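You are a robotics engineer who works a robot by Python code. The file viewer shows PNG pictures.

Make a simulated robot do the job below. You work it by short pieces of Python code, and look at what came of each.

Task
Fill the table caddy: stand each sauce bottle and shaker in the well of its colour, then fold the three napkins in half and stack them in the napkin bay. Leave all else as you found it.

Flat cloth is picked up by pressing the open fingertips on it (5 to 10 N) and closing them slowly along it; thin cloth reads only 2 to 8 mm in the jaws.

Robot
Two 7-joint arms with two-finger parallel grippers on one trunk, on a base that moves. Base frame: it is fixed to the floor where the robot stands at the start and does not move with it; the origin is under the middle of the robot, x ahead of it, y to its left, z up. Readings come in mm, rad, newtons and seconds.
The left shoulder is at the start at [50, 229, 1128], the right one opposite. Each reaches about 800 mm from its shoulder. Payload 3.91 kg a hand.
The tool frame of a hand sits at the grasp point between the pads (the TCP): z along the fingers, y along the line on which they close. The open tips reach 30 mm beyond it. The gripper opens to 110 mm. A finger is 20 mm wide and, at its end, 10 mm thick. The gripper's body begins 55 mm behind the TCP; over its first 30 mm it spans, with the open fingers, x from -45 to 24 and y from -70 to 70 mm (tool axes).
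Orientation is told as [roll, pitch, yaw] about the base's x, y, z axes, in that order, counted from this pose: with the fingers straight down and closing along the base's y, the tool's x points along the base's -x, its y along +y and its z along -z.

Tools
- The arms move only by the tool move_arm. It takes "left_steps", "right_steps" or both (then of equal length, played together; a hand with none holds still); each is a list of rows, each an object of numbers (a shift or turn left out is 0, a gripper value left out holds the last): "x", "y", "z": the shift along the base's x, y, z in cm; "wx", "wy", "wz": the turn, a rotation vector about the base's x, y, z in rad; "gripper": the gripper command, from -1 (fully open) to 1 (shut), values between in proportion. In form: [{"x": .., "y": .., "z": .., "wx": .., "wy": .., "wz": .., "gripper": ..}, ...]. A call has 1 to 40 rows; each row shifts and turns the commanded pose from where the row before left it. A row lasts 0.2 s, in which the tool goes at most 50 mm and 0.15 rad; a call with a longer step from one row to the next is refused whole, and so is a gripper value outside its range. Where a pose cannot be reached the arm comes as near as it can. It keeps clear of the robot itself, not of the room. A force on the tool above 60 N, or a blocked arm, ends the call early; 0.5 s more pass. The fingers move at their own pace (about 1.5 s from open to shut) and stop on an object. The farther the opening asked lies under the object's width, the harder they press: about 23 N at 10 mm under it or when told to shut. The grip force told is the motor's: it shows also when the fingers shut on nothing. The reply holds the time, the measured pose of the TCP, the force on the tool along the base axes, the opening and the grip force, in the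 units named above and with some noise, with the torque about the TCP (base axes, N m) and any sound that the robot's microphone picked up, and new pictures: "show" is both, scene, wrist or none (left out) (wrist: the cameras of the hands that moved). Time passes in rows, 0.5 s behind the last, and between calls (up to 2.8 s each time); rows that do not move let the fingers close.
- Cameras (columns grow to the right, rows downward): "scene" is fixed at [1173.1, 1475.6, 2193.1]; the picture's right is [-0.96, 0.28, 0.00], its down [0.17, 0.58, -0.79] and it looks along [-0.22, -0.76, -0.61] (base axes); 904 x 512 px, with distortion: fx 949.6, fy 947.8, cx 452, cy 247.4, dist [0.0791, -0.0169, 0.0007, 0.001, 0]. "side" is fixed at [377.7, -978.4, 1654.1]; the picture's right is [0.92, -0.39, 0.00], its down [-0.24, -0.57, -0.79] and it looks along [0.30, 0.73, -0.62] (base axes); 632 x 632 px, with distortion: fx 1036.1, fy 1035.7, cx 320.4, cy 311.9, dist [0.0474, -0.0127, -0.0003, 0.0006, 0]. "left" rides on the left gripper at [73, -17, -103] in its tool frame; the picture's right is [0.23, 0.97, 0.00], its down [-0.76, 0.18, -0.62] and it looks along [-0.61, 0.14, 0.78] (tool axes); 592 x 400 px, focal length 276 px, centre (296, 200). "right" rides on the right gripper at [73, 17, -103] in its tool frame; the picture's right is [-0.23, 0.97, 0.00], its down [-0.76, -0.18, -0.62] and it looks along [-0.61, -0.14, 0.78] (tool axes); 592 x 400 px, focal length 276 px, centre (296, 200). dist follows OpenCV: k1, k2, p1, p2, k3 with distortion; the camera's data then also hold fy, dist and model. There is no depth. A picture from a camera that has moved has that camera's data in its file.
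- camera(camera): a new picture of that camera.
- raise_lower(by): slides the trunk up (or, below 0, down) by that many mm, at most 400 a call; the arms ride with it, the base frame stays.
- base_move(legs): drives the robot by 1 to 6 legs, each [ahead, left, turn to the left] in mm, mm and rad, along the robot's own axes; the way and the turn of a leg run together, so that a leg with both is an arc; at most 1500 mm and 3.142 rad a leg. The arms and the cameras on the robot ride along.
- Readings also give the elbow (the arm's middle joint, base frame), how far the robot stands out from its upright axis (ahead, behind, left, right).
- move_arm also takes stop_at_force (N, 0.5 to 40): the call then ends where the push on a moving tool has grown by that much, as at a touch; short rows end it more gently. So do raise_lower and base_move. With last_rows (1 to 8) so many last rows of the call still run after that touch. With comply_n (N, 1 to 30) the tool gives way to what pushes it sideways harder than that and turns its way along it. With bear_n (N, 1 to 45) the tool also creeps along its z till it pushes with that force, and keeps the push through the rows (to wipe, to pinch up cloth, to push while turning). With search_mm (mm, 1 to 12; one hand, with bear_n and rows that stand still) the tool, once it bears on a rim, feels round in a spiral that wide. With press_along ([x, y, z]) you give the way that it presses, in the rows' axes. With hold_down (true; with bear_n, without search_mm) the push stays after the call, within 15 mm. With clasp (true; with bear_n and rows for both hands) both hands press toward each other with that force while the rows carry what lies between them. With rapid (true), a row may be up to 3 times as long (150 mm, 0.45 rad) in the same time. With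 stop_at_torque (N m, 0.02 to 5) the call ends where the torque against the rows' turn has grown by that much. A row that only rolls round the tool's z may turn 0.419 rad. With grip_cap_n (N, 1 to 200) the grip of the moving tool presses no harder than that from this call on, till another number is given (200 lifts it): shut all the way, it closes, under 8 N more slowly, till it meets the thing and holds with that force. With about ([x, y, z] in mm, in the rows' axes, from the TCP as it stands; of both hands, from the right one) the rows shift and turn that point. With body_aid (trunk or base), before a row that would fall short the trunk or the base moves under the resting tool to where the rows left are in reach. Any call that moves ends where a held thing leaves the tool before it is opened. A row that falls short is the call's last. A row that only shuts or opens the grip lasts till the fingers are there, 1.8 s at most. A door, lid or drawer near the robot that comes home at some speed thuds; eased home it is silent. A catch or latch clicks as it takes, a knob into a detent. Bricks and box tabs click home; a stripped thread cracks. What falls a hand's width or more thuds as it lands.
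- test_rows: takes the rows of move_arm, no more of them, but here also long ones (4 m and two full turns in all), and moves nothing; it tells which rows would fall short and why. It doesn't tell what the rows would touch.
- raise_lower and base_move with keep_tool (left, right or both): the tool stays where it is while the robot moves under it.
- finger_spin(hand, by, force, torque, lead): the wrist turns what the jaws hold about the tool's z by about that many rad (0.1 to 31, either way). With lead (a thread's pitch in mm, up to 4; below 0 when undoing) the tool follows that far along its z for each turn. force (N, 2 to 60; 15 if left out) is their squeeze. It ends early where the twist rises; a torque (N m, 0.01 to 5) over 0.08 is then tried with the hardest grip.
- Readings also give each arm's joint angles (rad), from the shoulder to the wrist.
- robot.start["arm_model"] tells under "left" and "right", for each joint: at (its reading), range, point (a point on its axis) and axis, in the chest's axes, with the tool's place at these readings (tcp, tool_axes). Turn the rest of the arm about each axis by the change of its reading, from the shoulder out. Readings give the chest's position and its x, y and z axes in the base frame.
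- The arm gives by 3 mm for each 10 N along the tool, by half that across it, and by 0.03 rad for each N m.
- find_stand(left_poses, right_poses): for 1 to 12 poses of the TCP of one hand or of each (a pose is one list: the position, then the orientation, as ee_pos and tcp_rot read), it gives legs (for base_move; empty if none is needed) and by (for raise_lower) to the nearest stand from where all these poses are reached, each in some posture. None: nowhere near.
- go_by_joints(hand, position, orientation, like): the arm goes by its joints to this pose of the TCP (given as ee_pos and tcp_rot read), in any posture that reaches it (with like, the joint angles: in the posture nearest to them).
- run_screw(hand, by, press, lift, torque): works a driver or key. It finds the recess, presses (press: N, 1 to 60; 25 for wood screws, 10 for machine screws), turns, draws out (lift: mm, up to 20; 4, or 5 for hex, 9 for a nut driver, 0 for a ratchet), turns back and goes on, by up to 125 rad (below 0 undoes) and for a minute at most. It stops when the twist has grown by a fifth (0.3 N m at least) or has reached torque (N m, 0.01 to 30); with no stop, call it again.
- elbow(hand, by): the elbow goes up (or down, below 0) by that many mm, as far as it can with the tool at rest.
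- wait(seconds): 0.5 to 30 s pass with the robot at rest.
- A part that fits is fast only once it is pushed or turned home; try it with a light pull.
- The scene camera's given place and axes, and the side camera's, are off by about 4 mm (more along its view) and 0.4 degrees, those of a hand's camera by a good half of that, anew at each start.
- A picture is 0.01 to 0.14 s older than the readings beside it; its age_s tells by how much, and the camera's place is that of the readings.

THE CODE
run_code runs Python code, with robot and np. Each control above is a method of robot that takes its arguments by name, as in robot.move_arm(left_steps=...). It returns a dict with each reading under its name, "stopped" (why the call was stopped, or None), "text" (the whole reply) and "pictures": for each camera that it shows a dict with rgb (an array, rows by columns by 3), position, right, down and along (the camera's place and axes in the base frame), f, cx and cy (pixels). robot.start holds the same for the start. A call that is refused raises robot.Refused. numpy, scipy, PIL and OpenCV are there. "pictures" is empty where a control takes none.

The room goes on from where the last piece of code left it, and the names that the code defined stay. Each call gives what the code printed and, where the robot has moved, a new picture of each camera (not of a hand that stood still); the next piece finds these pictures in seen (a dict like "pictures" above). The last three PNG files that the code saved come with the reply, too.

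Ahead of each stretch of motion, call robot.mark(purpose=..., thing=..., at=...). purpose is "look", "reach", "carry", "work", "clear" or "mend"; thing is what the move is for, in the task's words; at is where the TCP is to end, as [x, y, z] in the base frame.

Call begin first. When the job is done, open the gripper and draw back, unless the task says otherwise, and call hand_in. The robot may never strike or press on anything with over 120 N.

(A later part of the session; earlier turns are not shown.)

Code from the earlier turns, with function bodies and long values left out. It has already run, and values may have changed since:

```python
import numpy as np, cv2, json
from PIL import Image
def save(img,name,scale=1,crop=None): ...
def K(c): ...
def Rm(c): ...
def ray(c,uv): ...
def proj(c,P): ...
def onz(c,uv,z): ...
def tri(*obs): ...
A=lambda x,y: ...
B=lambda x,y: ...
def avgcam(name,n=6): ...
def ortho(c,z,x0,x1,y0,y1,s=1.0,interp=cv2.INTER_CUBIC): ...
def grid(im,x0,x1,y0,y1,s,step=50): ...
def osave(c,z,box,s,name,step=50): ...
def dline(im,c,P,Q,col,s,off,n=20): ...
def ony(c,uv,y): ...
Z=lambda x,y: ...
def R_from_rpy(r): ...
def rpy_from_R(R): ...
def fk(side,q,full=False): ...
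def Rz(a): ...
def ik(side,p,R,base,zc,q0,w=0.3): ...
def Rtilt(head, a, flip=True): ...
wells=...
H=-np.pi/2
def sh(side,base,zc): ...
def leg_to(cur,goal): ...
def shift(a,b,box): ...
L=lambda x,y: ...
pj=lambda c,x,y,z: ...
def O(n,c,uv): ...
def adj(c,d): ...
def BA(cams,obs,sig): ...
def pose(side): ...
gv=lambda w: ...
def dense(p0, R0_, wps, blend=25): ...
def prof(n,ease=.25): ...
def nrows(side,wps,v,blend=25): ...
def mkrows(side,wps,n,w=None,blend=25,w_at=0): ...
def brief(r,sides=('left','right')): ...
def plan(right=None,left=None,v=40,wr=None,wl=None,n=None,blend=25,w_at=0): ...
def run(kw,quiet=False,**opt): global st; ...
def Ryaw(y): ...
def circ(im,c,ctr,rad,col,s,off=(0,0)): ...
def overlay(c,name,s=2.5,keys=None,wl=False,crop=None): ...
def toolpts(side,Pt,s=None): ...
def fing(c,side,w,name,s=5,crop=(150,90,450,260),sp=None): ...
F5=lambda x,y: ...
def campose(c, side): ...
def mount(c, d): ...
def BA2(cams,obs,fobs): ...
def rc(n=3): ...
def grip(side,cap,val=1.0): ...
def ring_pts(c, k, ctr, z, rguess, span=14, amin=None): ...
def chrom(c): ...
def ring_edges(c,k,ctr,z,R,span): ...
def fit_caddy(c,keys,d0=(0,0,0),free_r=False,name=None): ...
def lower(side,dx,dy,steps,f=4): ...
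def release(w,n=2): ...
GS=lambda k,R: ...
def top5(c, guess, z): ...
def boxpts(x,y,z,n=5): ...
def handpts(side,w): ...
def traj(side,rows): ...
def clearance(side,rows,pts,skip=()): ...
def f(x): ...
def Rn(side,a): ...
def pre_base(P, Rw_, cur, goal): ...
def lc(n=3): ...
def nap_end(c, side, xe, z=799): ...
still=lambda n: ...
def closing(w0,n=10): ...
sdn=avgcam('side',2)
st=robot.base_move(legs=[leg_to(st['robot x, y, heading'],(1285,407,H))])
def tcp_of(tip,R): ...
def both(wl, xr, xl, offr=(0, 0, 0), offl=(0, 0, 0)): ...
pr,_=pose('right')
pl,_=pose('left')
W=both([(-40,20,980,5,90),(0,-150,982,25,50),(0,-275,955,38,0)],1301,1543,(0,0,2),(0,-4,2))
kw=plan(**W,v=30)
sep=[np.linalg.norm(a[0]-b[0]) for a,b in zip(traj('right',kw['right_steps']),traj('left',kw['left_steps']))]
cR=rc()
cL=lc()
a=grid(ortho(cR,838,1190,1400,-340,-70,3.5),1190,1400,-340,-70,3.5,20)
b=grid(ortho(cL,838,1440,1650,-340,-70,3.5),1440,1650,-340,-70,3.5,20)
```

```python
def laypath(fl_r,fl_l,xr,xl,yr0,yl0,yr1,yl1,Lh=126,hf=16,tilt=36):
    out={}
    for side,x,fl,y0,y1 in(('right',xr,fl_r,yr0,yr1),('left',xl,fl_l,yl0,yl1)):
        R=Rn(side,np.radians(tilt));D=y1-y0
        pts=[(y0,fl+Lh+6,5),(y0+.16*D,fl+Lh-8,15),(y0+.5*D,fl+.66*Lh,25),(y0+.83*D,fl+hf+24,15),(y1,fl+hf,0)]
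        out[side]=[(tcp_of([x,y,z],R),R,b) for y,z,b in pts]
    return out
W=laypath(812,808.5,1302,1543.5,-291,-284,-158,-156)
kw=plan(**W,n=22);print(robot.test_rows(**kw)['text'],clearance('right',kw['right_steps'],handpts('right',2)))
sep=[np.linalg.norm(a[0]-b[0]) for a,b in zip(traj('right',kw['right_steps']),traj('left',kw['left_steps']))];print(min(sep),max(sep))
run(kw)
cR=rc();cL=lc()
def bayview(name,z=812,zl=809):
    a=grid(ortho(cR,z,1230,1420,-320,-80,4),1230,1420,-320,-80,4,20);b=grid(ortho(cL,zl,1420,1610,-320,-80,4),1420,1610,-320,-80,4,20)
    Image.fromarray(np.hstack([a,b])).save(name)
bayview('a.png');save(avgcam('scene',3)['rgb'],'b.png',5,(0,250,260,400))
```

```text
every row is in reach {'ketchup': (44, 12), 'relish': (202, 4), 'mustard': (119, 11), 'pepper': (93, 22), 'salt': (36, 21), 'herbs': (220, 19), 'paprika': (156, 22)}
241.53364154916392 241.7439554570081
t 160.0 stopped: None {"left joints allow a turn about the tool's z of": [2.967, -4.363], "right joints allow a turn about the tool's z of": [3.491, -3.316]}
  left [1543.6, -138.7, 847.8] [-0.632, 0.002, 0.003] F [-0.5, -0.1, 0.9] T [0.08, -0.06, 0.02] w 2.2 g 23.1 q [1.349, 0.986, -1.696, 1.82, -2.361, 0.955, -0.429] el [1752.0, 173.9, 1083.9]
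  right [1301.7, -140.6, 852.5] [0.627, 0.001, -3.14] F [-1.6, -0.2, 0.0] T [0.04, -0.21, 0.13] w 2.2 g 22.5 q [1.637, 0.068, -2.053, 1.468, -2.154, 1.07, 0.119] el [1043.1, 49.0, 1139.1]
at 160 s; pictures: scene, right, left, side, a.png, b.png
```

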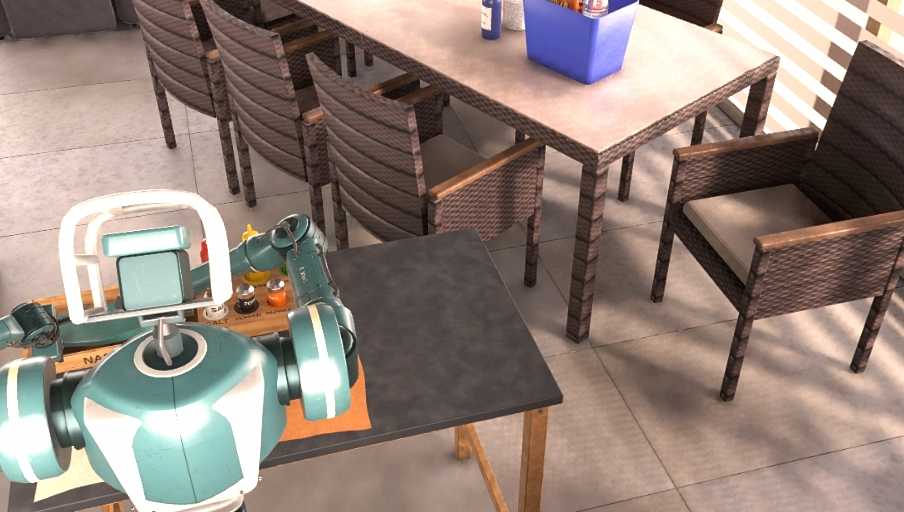

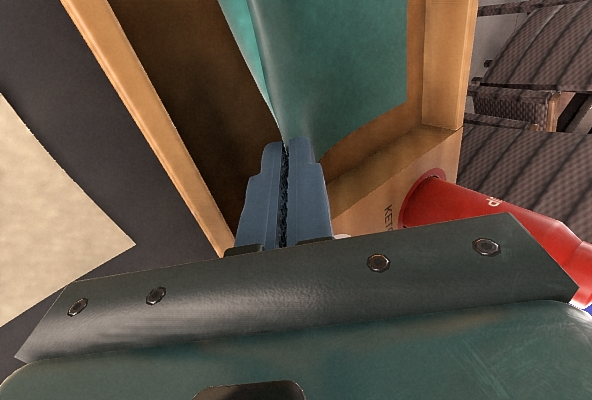

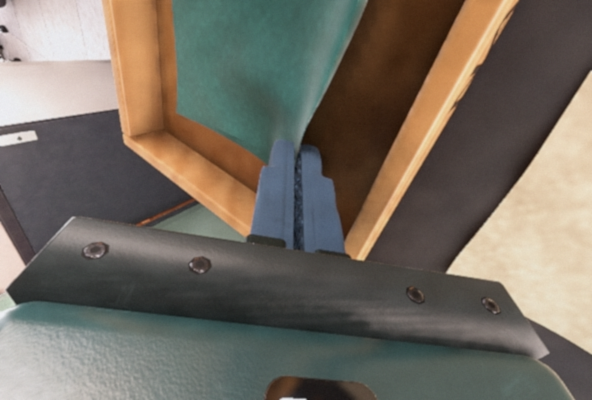

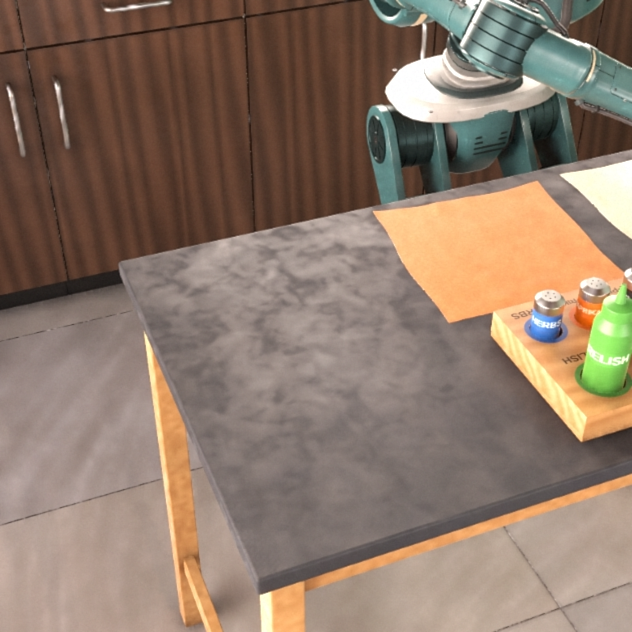

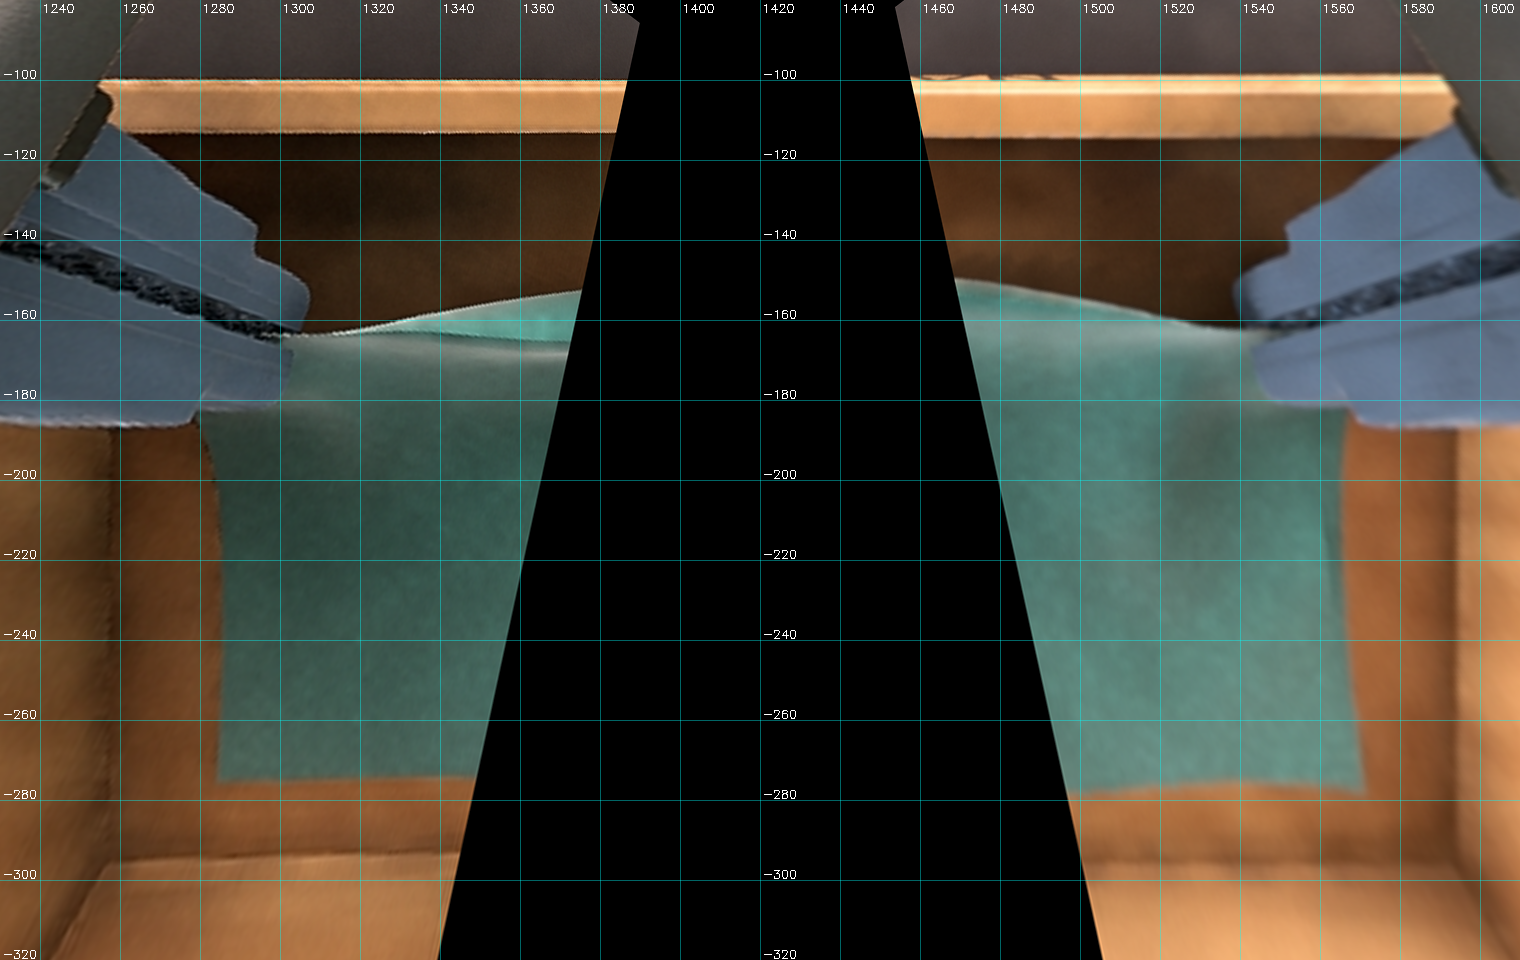

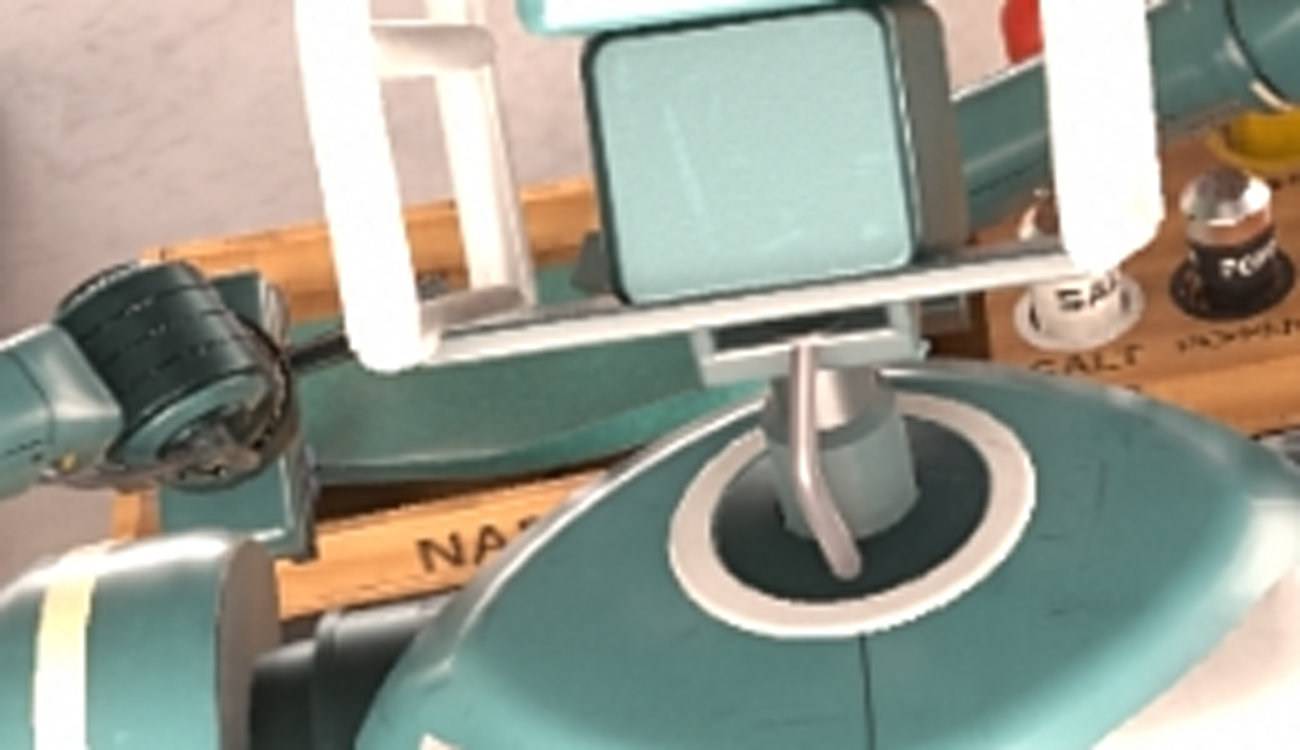

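```python
def let_go(name,dx=0):
    pr,Rr=pose('right');pl,Rl=pose('left')
    robot.mark(purpose='clear',thing=name,at=[float(t) for t in pr-100*Rr[:,2]])
    run({'left_steps':[dict(gripper=gv(14))],'right_steps':[dict(gripper=gv(14))]},quiet=True)
    a=np.radians(25)
    run(plan(right=[(pr-55*Rr[:,2],Rr,20),(pr-100*Rr[:,2]+[dx,0,5],Rn('right',a))],left=[(pl-55*Rl[:,2],Rl,20),(pl-100*Rl[:,2]+[dx,0,5],Rn('left',a))],n=9,wr=50,wl=50,w_at=5))
let_go('green napkin')
cR=rc();cL=lc();bayview('a.png',810,809);save(avgcam('scene',3)['rgb'],'b.png',5,(0,250,260,400))
```

```text
t 162.8 stopped: None {"left joints allow a turn about the tool's z of": [2.443, -3.665], "right joints allow a turn about the tool's z of": [3.665, -2.967]}
  left [1543.3, -79.6, 933.7] [-0.436, -0.007, 0.002] F [-0.1, 0.0, 0.6] T [0.02, -0.03, 0.0] w 50.0 g 0.1 q [1.529, 1.091, -1.6, 2.016, -1.984, 1.272, -0.574] el [1769.9, 196.1, 1123.0]
  right [1301.7, -82.3, 938.0] [0.438, 0.003, 3.14] F [-1.5, 0.0, 0.1] T [-0.01, -0.21, 0.07] w 50.0 g 0.0 q [1.801, 0.148, -1.894, 1.656, -1.817, 1.239, 0.009] el [1019.1, 56.9, 1195.0]
at 163 s; pictures: scene, right, left, side, a.png, b.png
```

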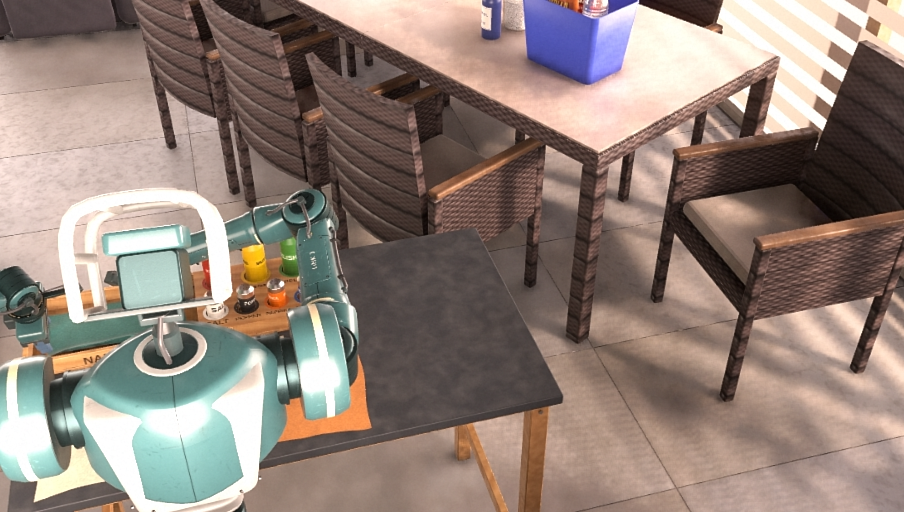

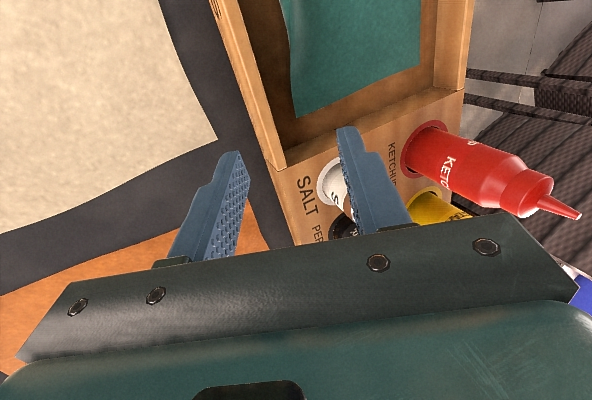

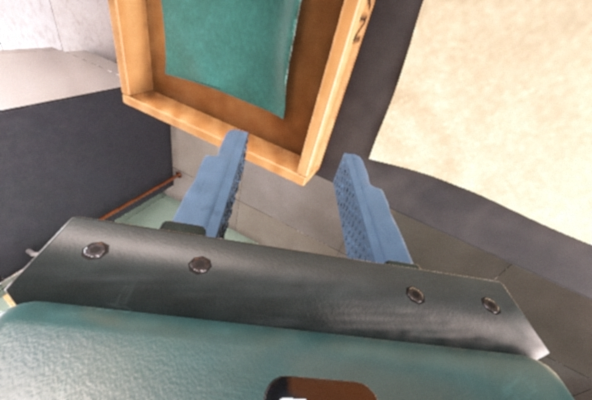

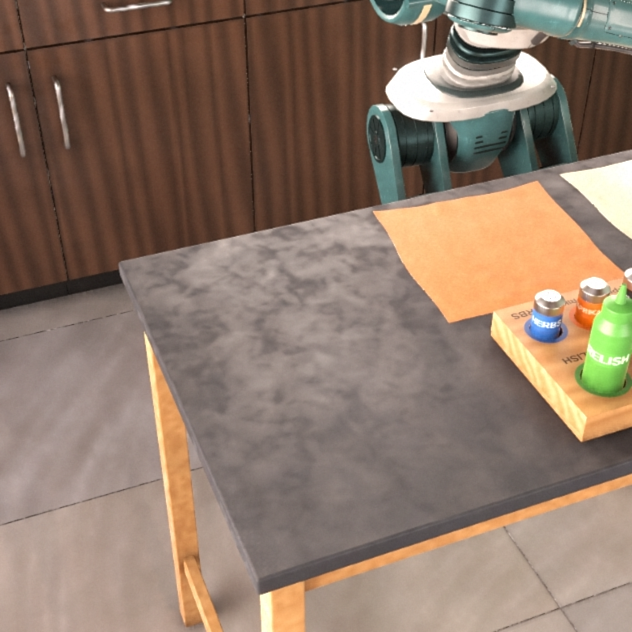

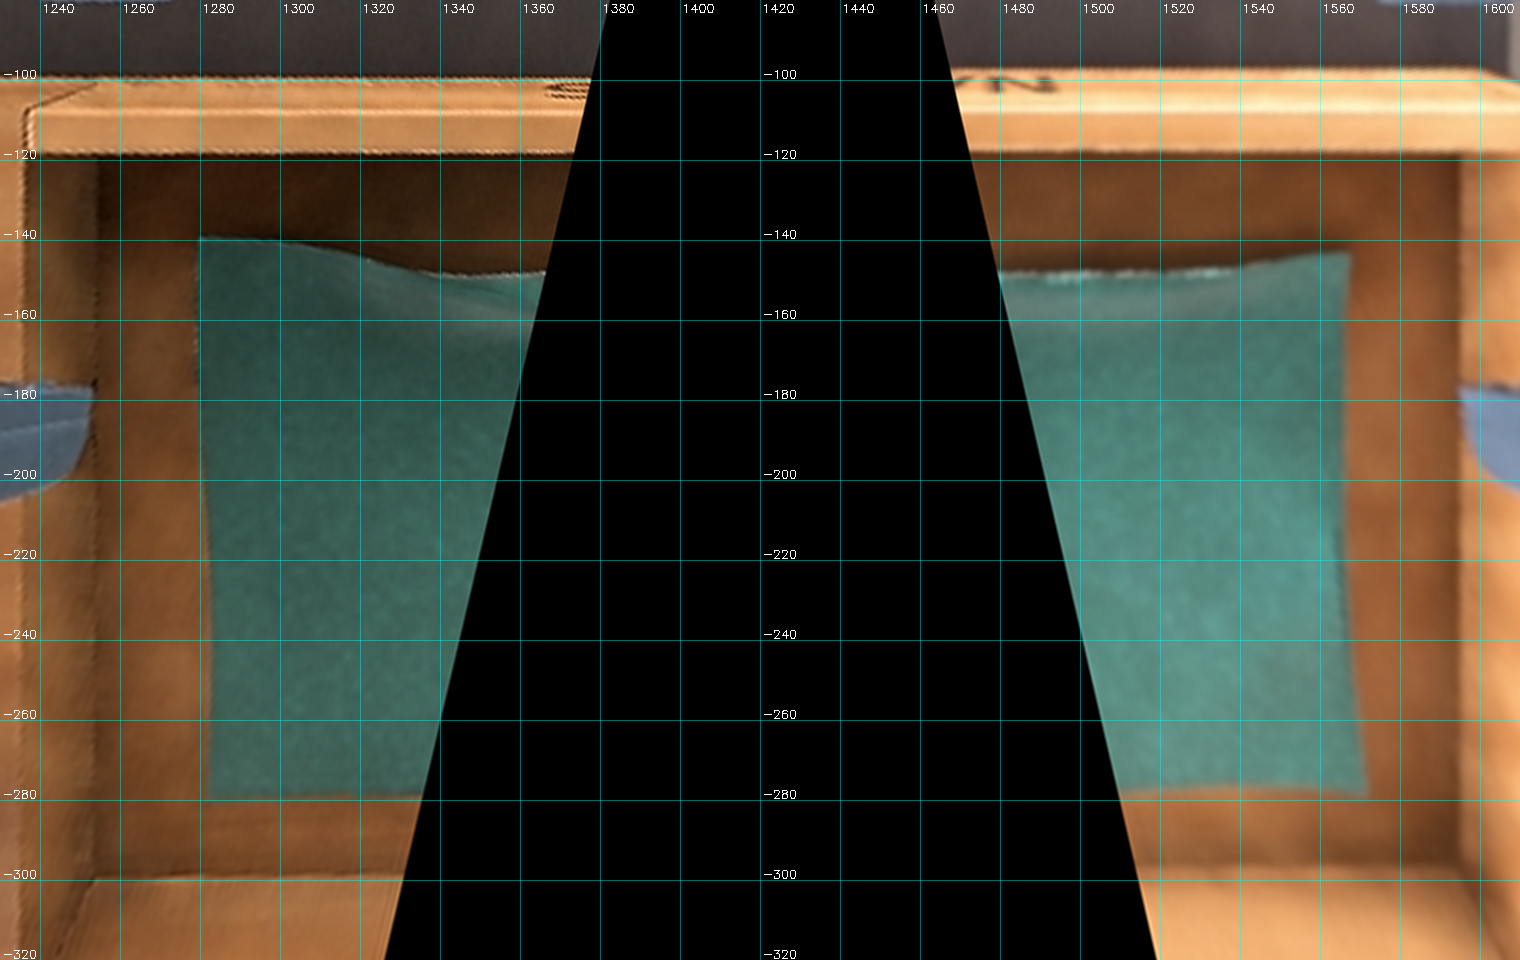

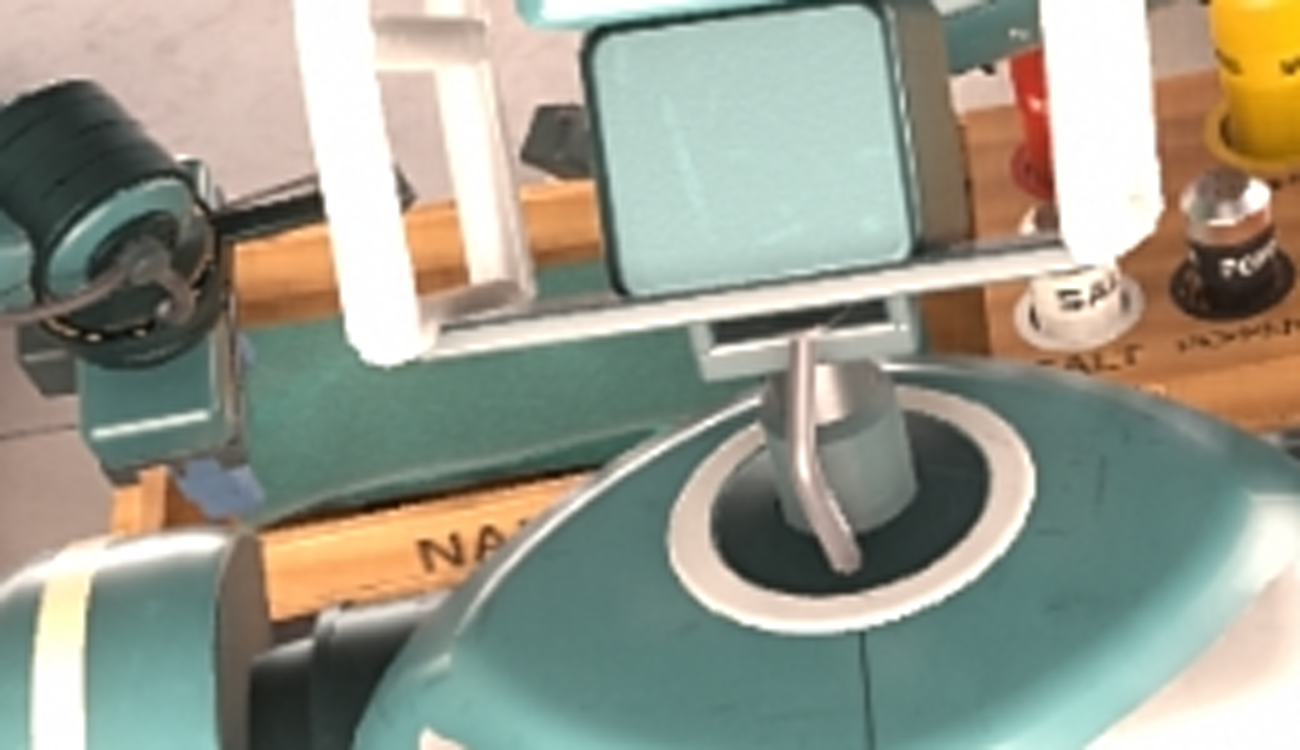

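```python
save(np.hstack([cR['rgb'][0:150,250:470],cL['rgb'][0:150,130:350]]),'b.png',4)
robot.mark(purpose='reach',thing='white napkin',at=[1303,79,829])
kw=plan(right=[((1303,79,905),Rn('right',0))],left=[((1547,80,905),Rn('left',0))],v=28)
tt=robot.test_rows(**kw)['text'];print(tt);assert 'every row' in tt
run(kw)
cR=rc();cL=lc()
er=nap_end(cR,'right',1281);el=nap_end(cL,'left',1569)
a=grid(ortho(cR,799,1250,1410,-100,260,3),1250,1410,-100,260,3,20);b=grid(ortho(cL,799,1440,1620,-100,260,3),1440,1620,-100,260,3,20)
Image.fromarray(np.hstack([a,b])).save('a.png')
```

```text
every row is in reach
t 164.8 stopped: None {"left joints allow a turn about the tool's z of": [2.443, -3.491], "right joints allow a turn about the tool's z of": [2.793, -3.142]}
  left [1547.3, 80.7, 905.0] [-0.002, 0.009, 0.003] F [-0.3, -0.4, 0.1] T [0.05, -0.05, 0.02] w 50.0 g 0.0 q [1.506, 1.283, -1.639, 2.313, -1.669, 1.48, -0.529] el [1797.1, 249.0, 1121.9]
  right [1302.8, 79.9, 905.4] [0.002, -0.003, 3.14] F [-0.1, 0.3, 0.0] T [-0.04, -0.01, -0.01] w 50.0 g 0.1 q [1.717, 0.168, -1.815, 1.93, -1.511, 1.318, 0.162] el [1013.2, 54.0, 1170.0]
right edge x 1280.7 (dx, mid y, length) [(14, 72.8, 282.0), (22, 72.8, 280.7), (32, 72.5, 278.7)]
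left edge x 1570.3 (dx, mid y, length) [(14, 80.8, 284.0), (22, 79.7, 283.0), (32, 78.7, 281.0)]
at 165 s; pictures: scene, right, left, side, b.png, a.png
```

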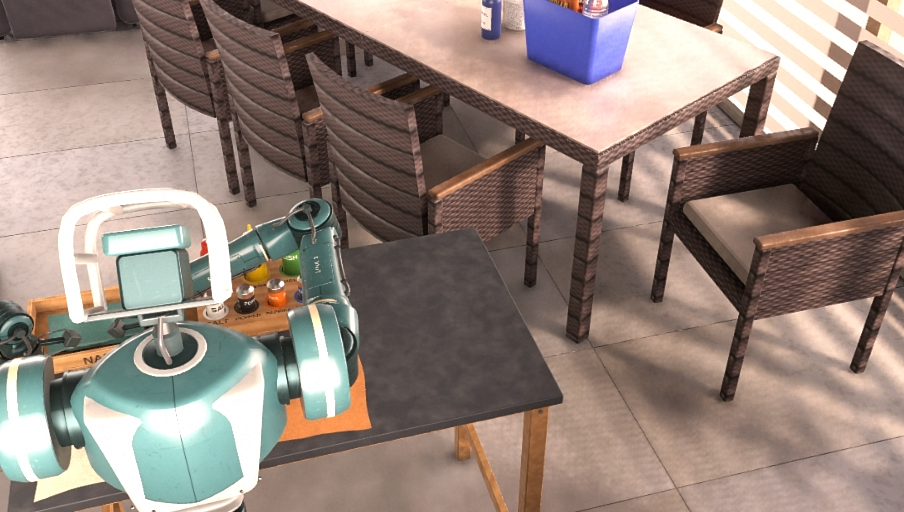

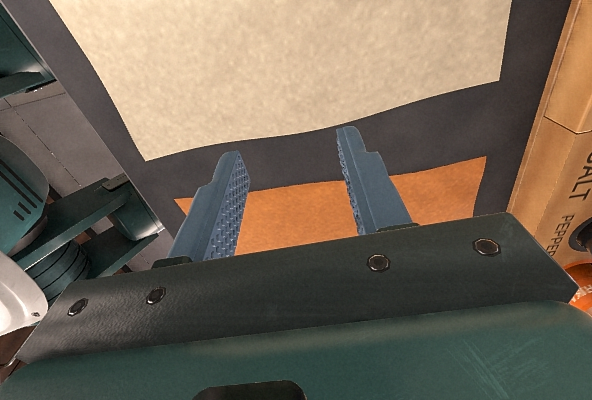

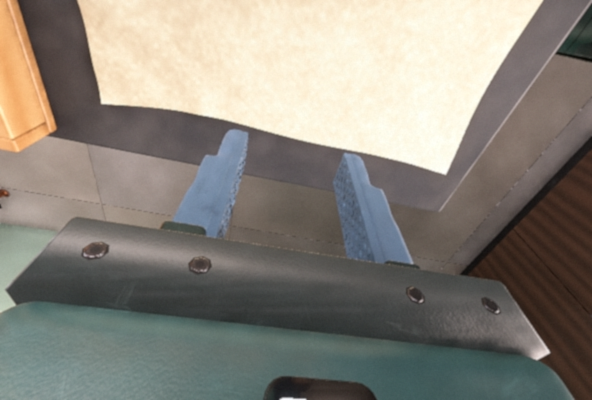

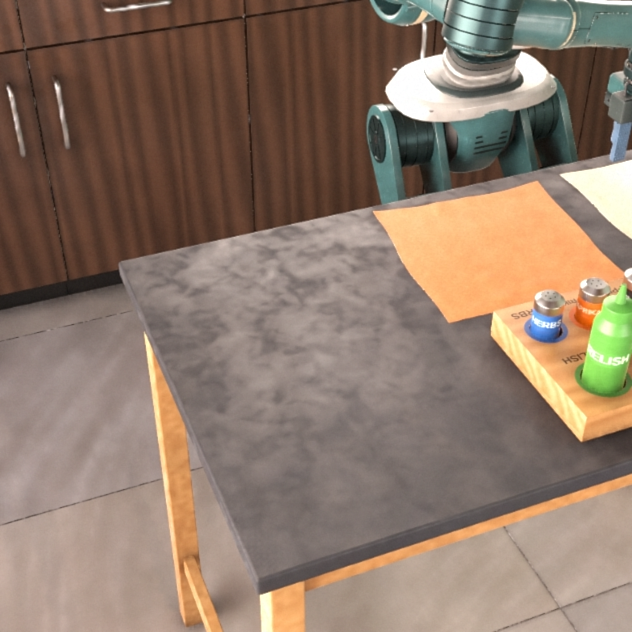

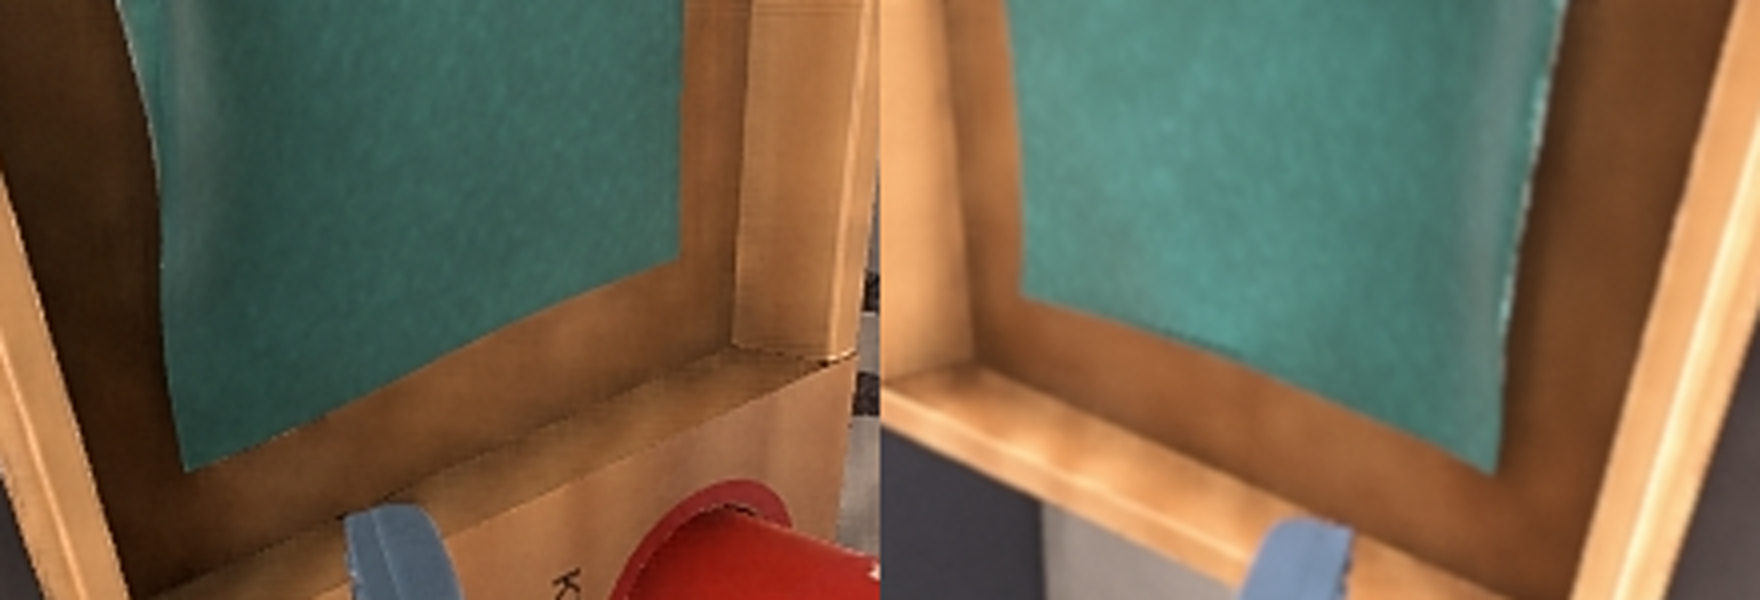

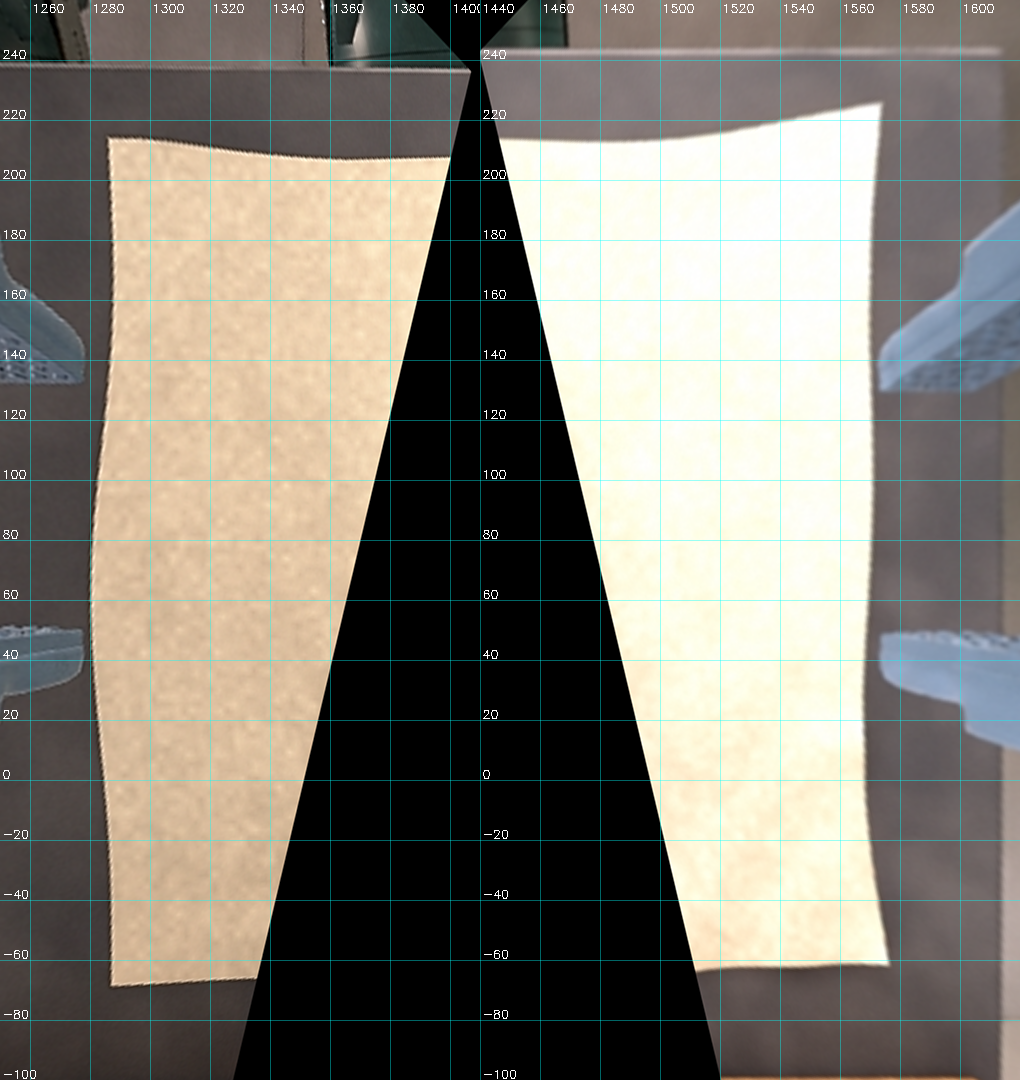

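```python
def press(PR,PL,Rr,Rl,name):
    run(plan(right=[(PR,Rr)],left=[(PL,Rl)],v=18),quiet=True)
    T0={s:np.array(st[s+'_wrist_torque']) for s in('left','right')};F0={s:np.array(st[s+'_force']) for s in('left','right')}
    robot.mark(purpose='work',thing=name,at=[float(PR[0]),float(PR[1]),829.])
    run({'left_steps':still(5),'right_steps':still(5)},bear_n=7)
    arm={}
    for s in T0:
        F=np.array(st[s+'_force'])-F0[s];T=np.array(st[s+'_wrist_torque'])-T0[s]
        arm[s]=(T[0]-.03*F[1])/max(F[2],1)*1000
    print('load offset in y (mm)',arm);return arm
arm=press(np.array([1303,71.8,837.]),np.array([1548,78.5,837.]),Rn('right',0),Rn('left',0),'white napkin')
```

```text
t 167.6 stopped: None {'left_mean force': [0.19, -0.5, 3.27], 'right_mean force': [-0.43, 0.25, 2.3], "left joints allow a turn about the tool's z of": [2.443, -3.491], "right joints allow a turn about the tool's z of": [2.793, -3.142]}
  left [1548.3, 78.0, 830.5] [0.0, -0.004, -0.005] F [0.8, -0.8, 7.8] T [0.17, -0.1, -0.02] w 49.7 g 0.1 q [1.384, 1.225, -1.78, 2.234, -1.866, 1.314, -0.518] el [1790.0, 236.1, 1103.0]
  right [1302.6, 71.0, 828.3] [0.0, 0.005, -3.141] F [-1.2, 0.8, 8.1] T [-0.23, 0.12, -0.04] w 50.0 g 0.0 q [1.597, 0.131, -1.96, 1.843, -1.653, 1.189, 0.147] el [1024.1, 50.2, 1130.0]
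load offset in y (mm) {'left': np.float64(19.333333333333336), 'right': np.float64(-30.000000000000004)}
at 168 s; pictures: scene, right, left, side
```

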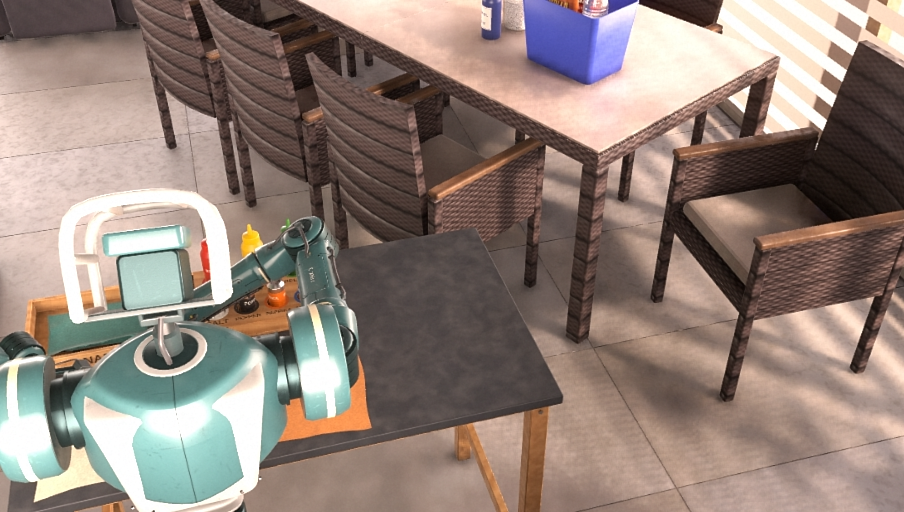

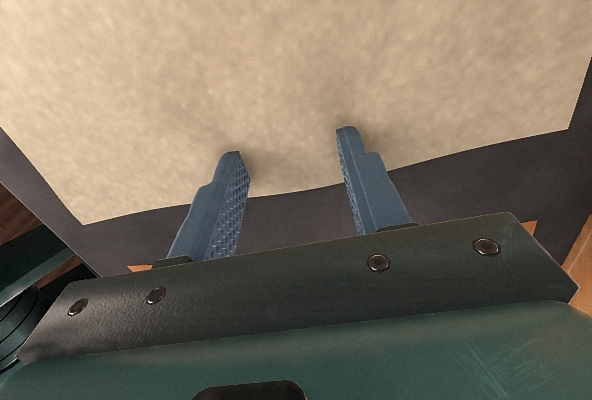

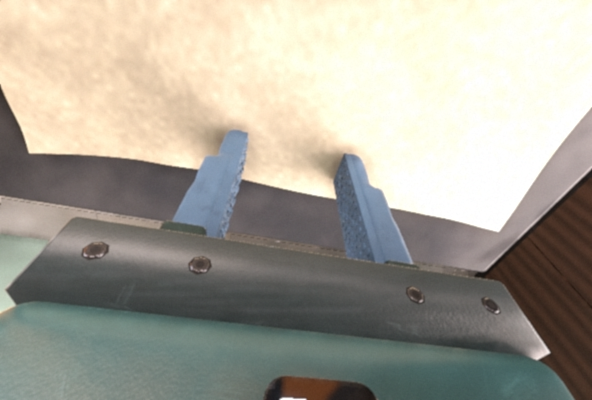

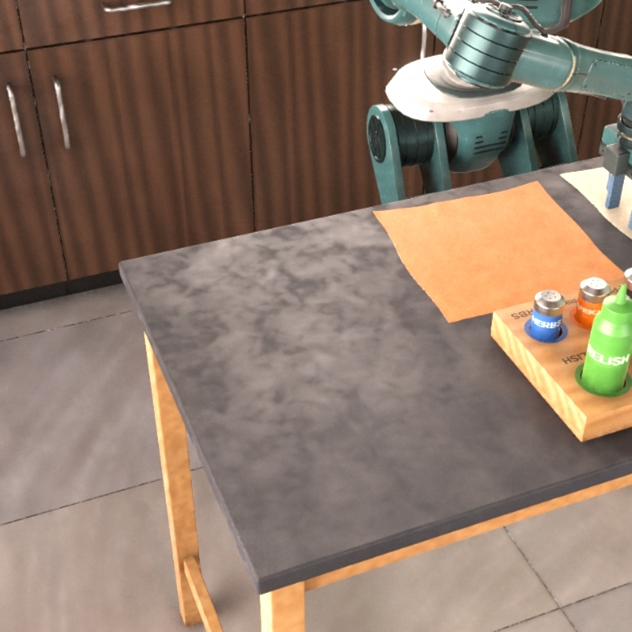

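```python
Tz={'left':(.045,-.35),'right':(-.03,.2)}
def balance():
    return {s:round((st[s+'_wrist_torque'][0]-Tz[s][0]-.03*(st[s+'_force'][1]-Tz[s][1]))/max(st[s+'_force'][2],1)*1000,1) for s in Tz}
lev=lambda a:[dict(wx=float(a),y=float(-3*a))]
run({'left_steps':lev(.004)+still(2),'right_steps':lev(-.009)+still(2)},bear_n=7);arm=balance();print(arm)
def pinch(arm):
    cl_=[dict(gripper=gv(w)) for w in (45,40,35,30,25,20,15,10)]+[dict(gripper=1.)]
    run({s+'_steps':lev(np.clip(arm[s]*.0002,-.005,.005))+cl_ for s in('left','right')},bear_n=7)
    if min(st['left_grip_force'],st['right_grip_force'])<15: run({'left_steps':[dict(gripper=1.)],'right_steps':[dict(gripper=1.)]})
if max(abs(v) for v in arm.values())<22:
    pinch(arm);cR=rc();cL=lc()
    a=grid(ortho(cR,799,1250,1410,-100,260,3),1250,1410,-100,260,3,20);b=grid(ortho(cL,799,1440,1620,-100,260,3),1440,1620,-100,260,3,20)
    Image.fromarray(np.hstack([a,b])).save('a.png')
```

```text
t 168.4 stopped: None {'left_mean force': [1.22, 0.67, 6.82], 'right_mean force': [-1.27, -0.02, 6.49], "left joints allow a turn about the tool's z of": [2.443, -3.491], "right joints allow a turn about the tool's z of": [2.793, -3.142]}
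  left [1548.1, 77.8, 830.4] [0.005, -0.009, -0.006] F [1.0, 0.4, 5.3] T [-0.03, -0.09, 0.03] w 50.0 g 0.1 q [1.386, 1.218, -1.78, 2.231, -1.861, 1.323, -0.517] el [1789.0, 234.2, 1101.9]
  right [1302.7, 71.2, 828.2] [0.007, 0.004, 3.14] F [-1.4, 0.2, 6.1] T [-0.07, 0.07, 0.02] w 50.0 g 0.1 q [1.599, 0.129, -1.962, 1.847, -1.66, 1.189, 0.157] el [1024.0, 50.0, 1131.2]
{'left': -18.4, 'right': -6.6}
t 177.0 stopped: None {'left_mean force': [-0.45, 1.56, 7.03], 'right_mean force': [0.12, -0.37, 6.92], "left joints allow a turn about the tool's z of": [2.443, -3.491], "right joints allow a turn about the tool's z of": [2.793, -3.142]}
  left [1547.6, 78.8, 830.6] [0.005, -0.005, -0.004] F [-0.5, 2.3, 7.7] T [0.14, -0.11, 0.05] w 2.5 g 4.2 q [1.379, 1.222, -1.773, 2.232, -1.862, 1.321, -0.513] el [1789.1, 235.1, 1102.1]
  right [1303.7, 70.8, 828.4] [0.012, 0.011, 3.14] F [0.4, -0.2, 6.4] T [-0.09, -0.09, 0.02] w 3.2 g 6.7 q [1.597, 0.131, -1.96, 1.848, -1.669, 1.185, 0.161] el [1023.9, 50.0, 1129.8]
t 177.3 stopped: None {'left_mean force': [-0.42, 2.4, 7.77], 'right_mean force': [0.43, -0.52, 6.28], "left joints allow a turn about the tool's z of": [2.443, -3.491], "right joints allow a turn about the tool's z of": [2.793, -3.142]}
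  left [1547.6, 78.8, 830.6] [0.005, -0.005, -0.004] F [-0.4, 2.4, 7.8] T [0.12, -0.09, 0.04] w 2.5 g 3.8 q [1.379, 1.222, -1.773, 2.232, -1.862, 1.321, -0.513] el [1789.1, 235.1, 1102.1]
  right [1303.7, 70.8, 828.4] [0.012, 0.011, 3.14] F [0.3, -0.5, 6.1] T [-0.07, -0.1, 0.02] w 3.2 g 6.6 q [1.597, 0.131, -1.96, 1.848, -1.669, 1.185, 0.161] el [1023.9, 50.0, 1129.8]
at 177 s; pictures: scene, right, left, side, a.png
```

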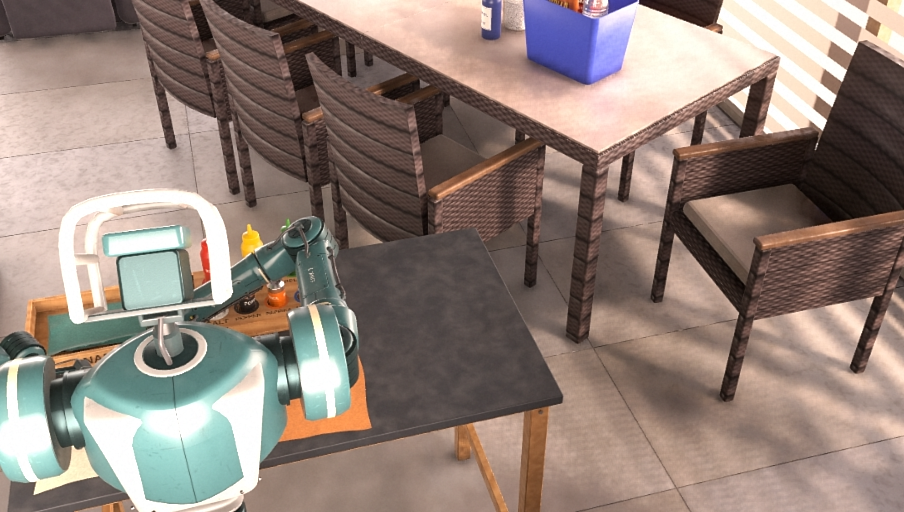

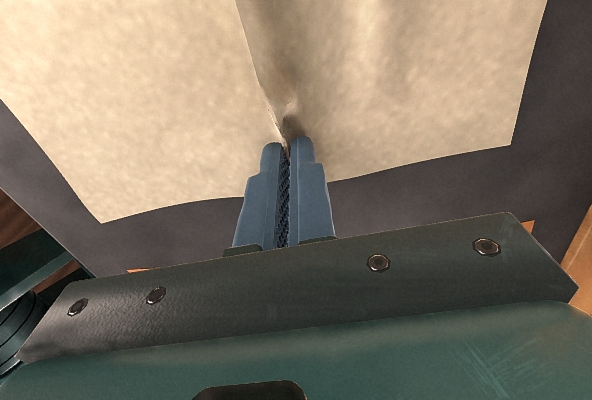

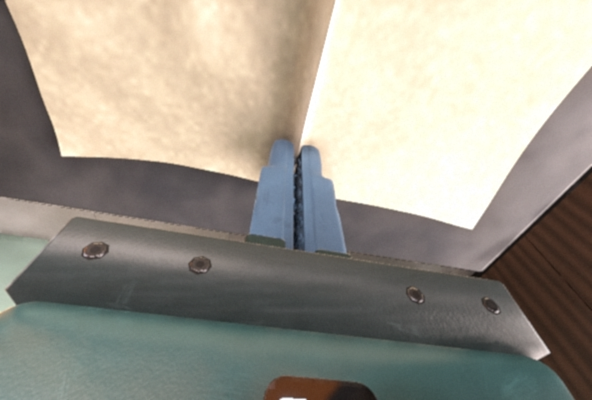

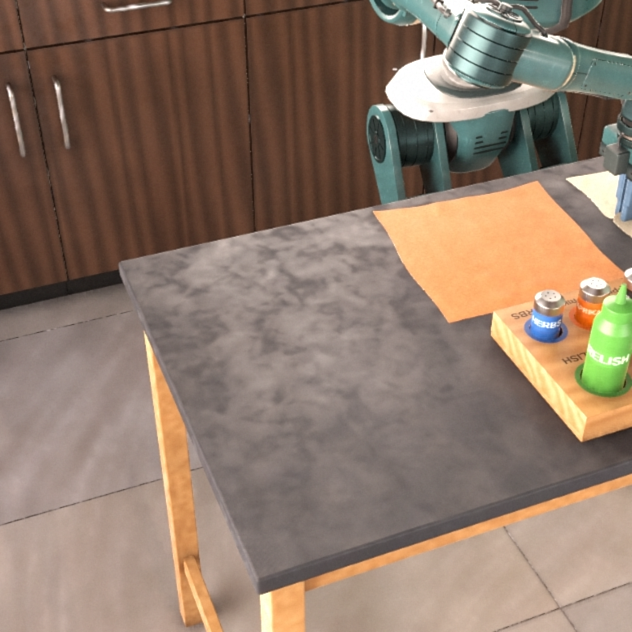

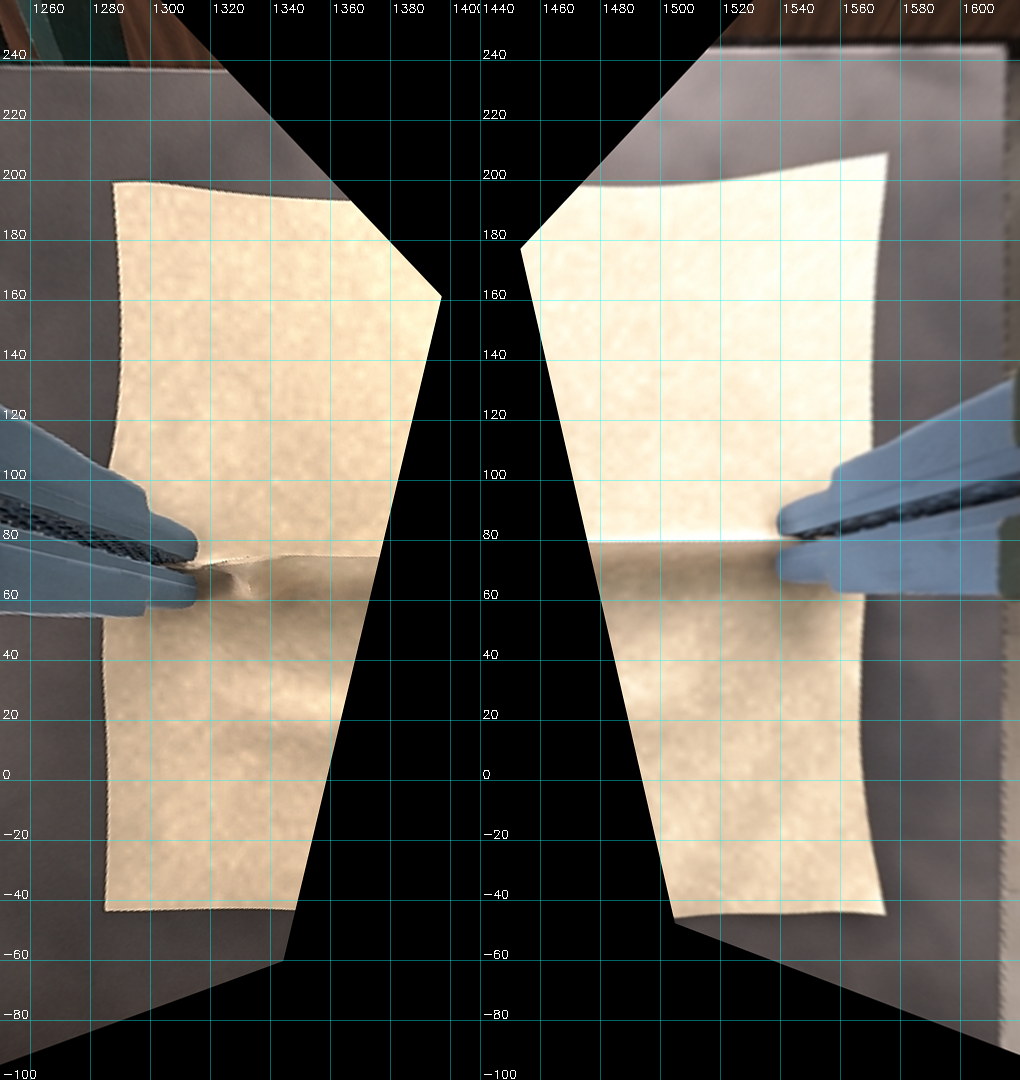

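```python
r=robot.camera(camera='right');print({k:v for k,v in r.items() if 'grip' in k or 'width' in k or 'force' in k or k=='time_s'})
save(np.hstack([cR['rgb'][0:220,200:380],cL['rgb'][0:220,210:390]]),'a.png',4.5)
```

```text
{}
at 177 s; pictures: a.png
```

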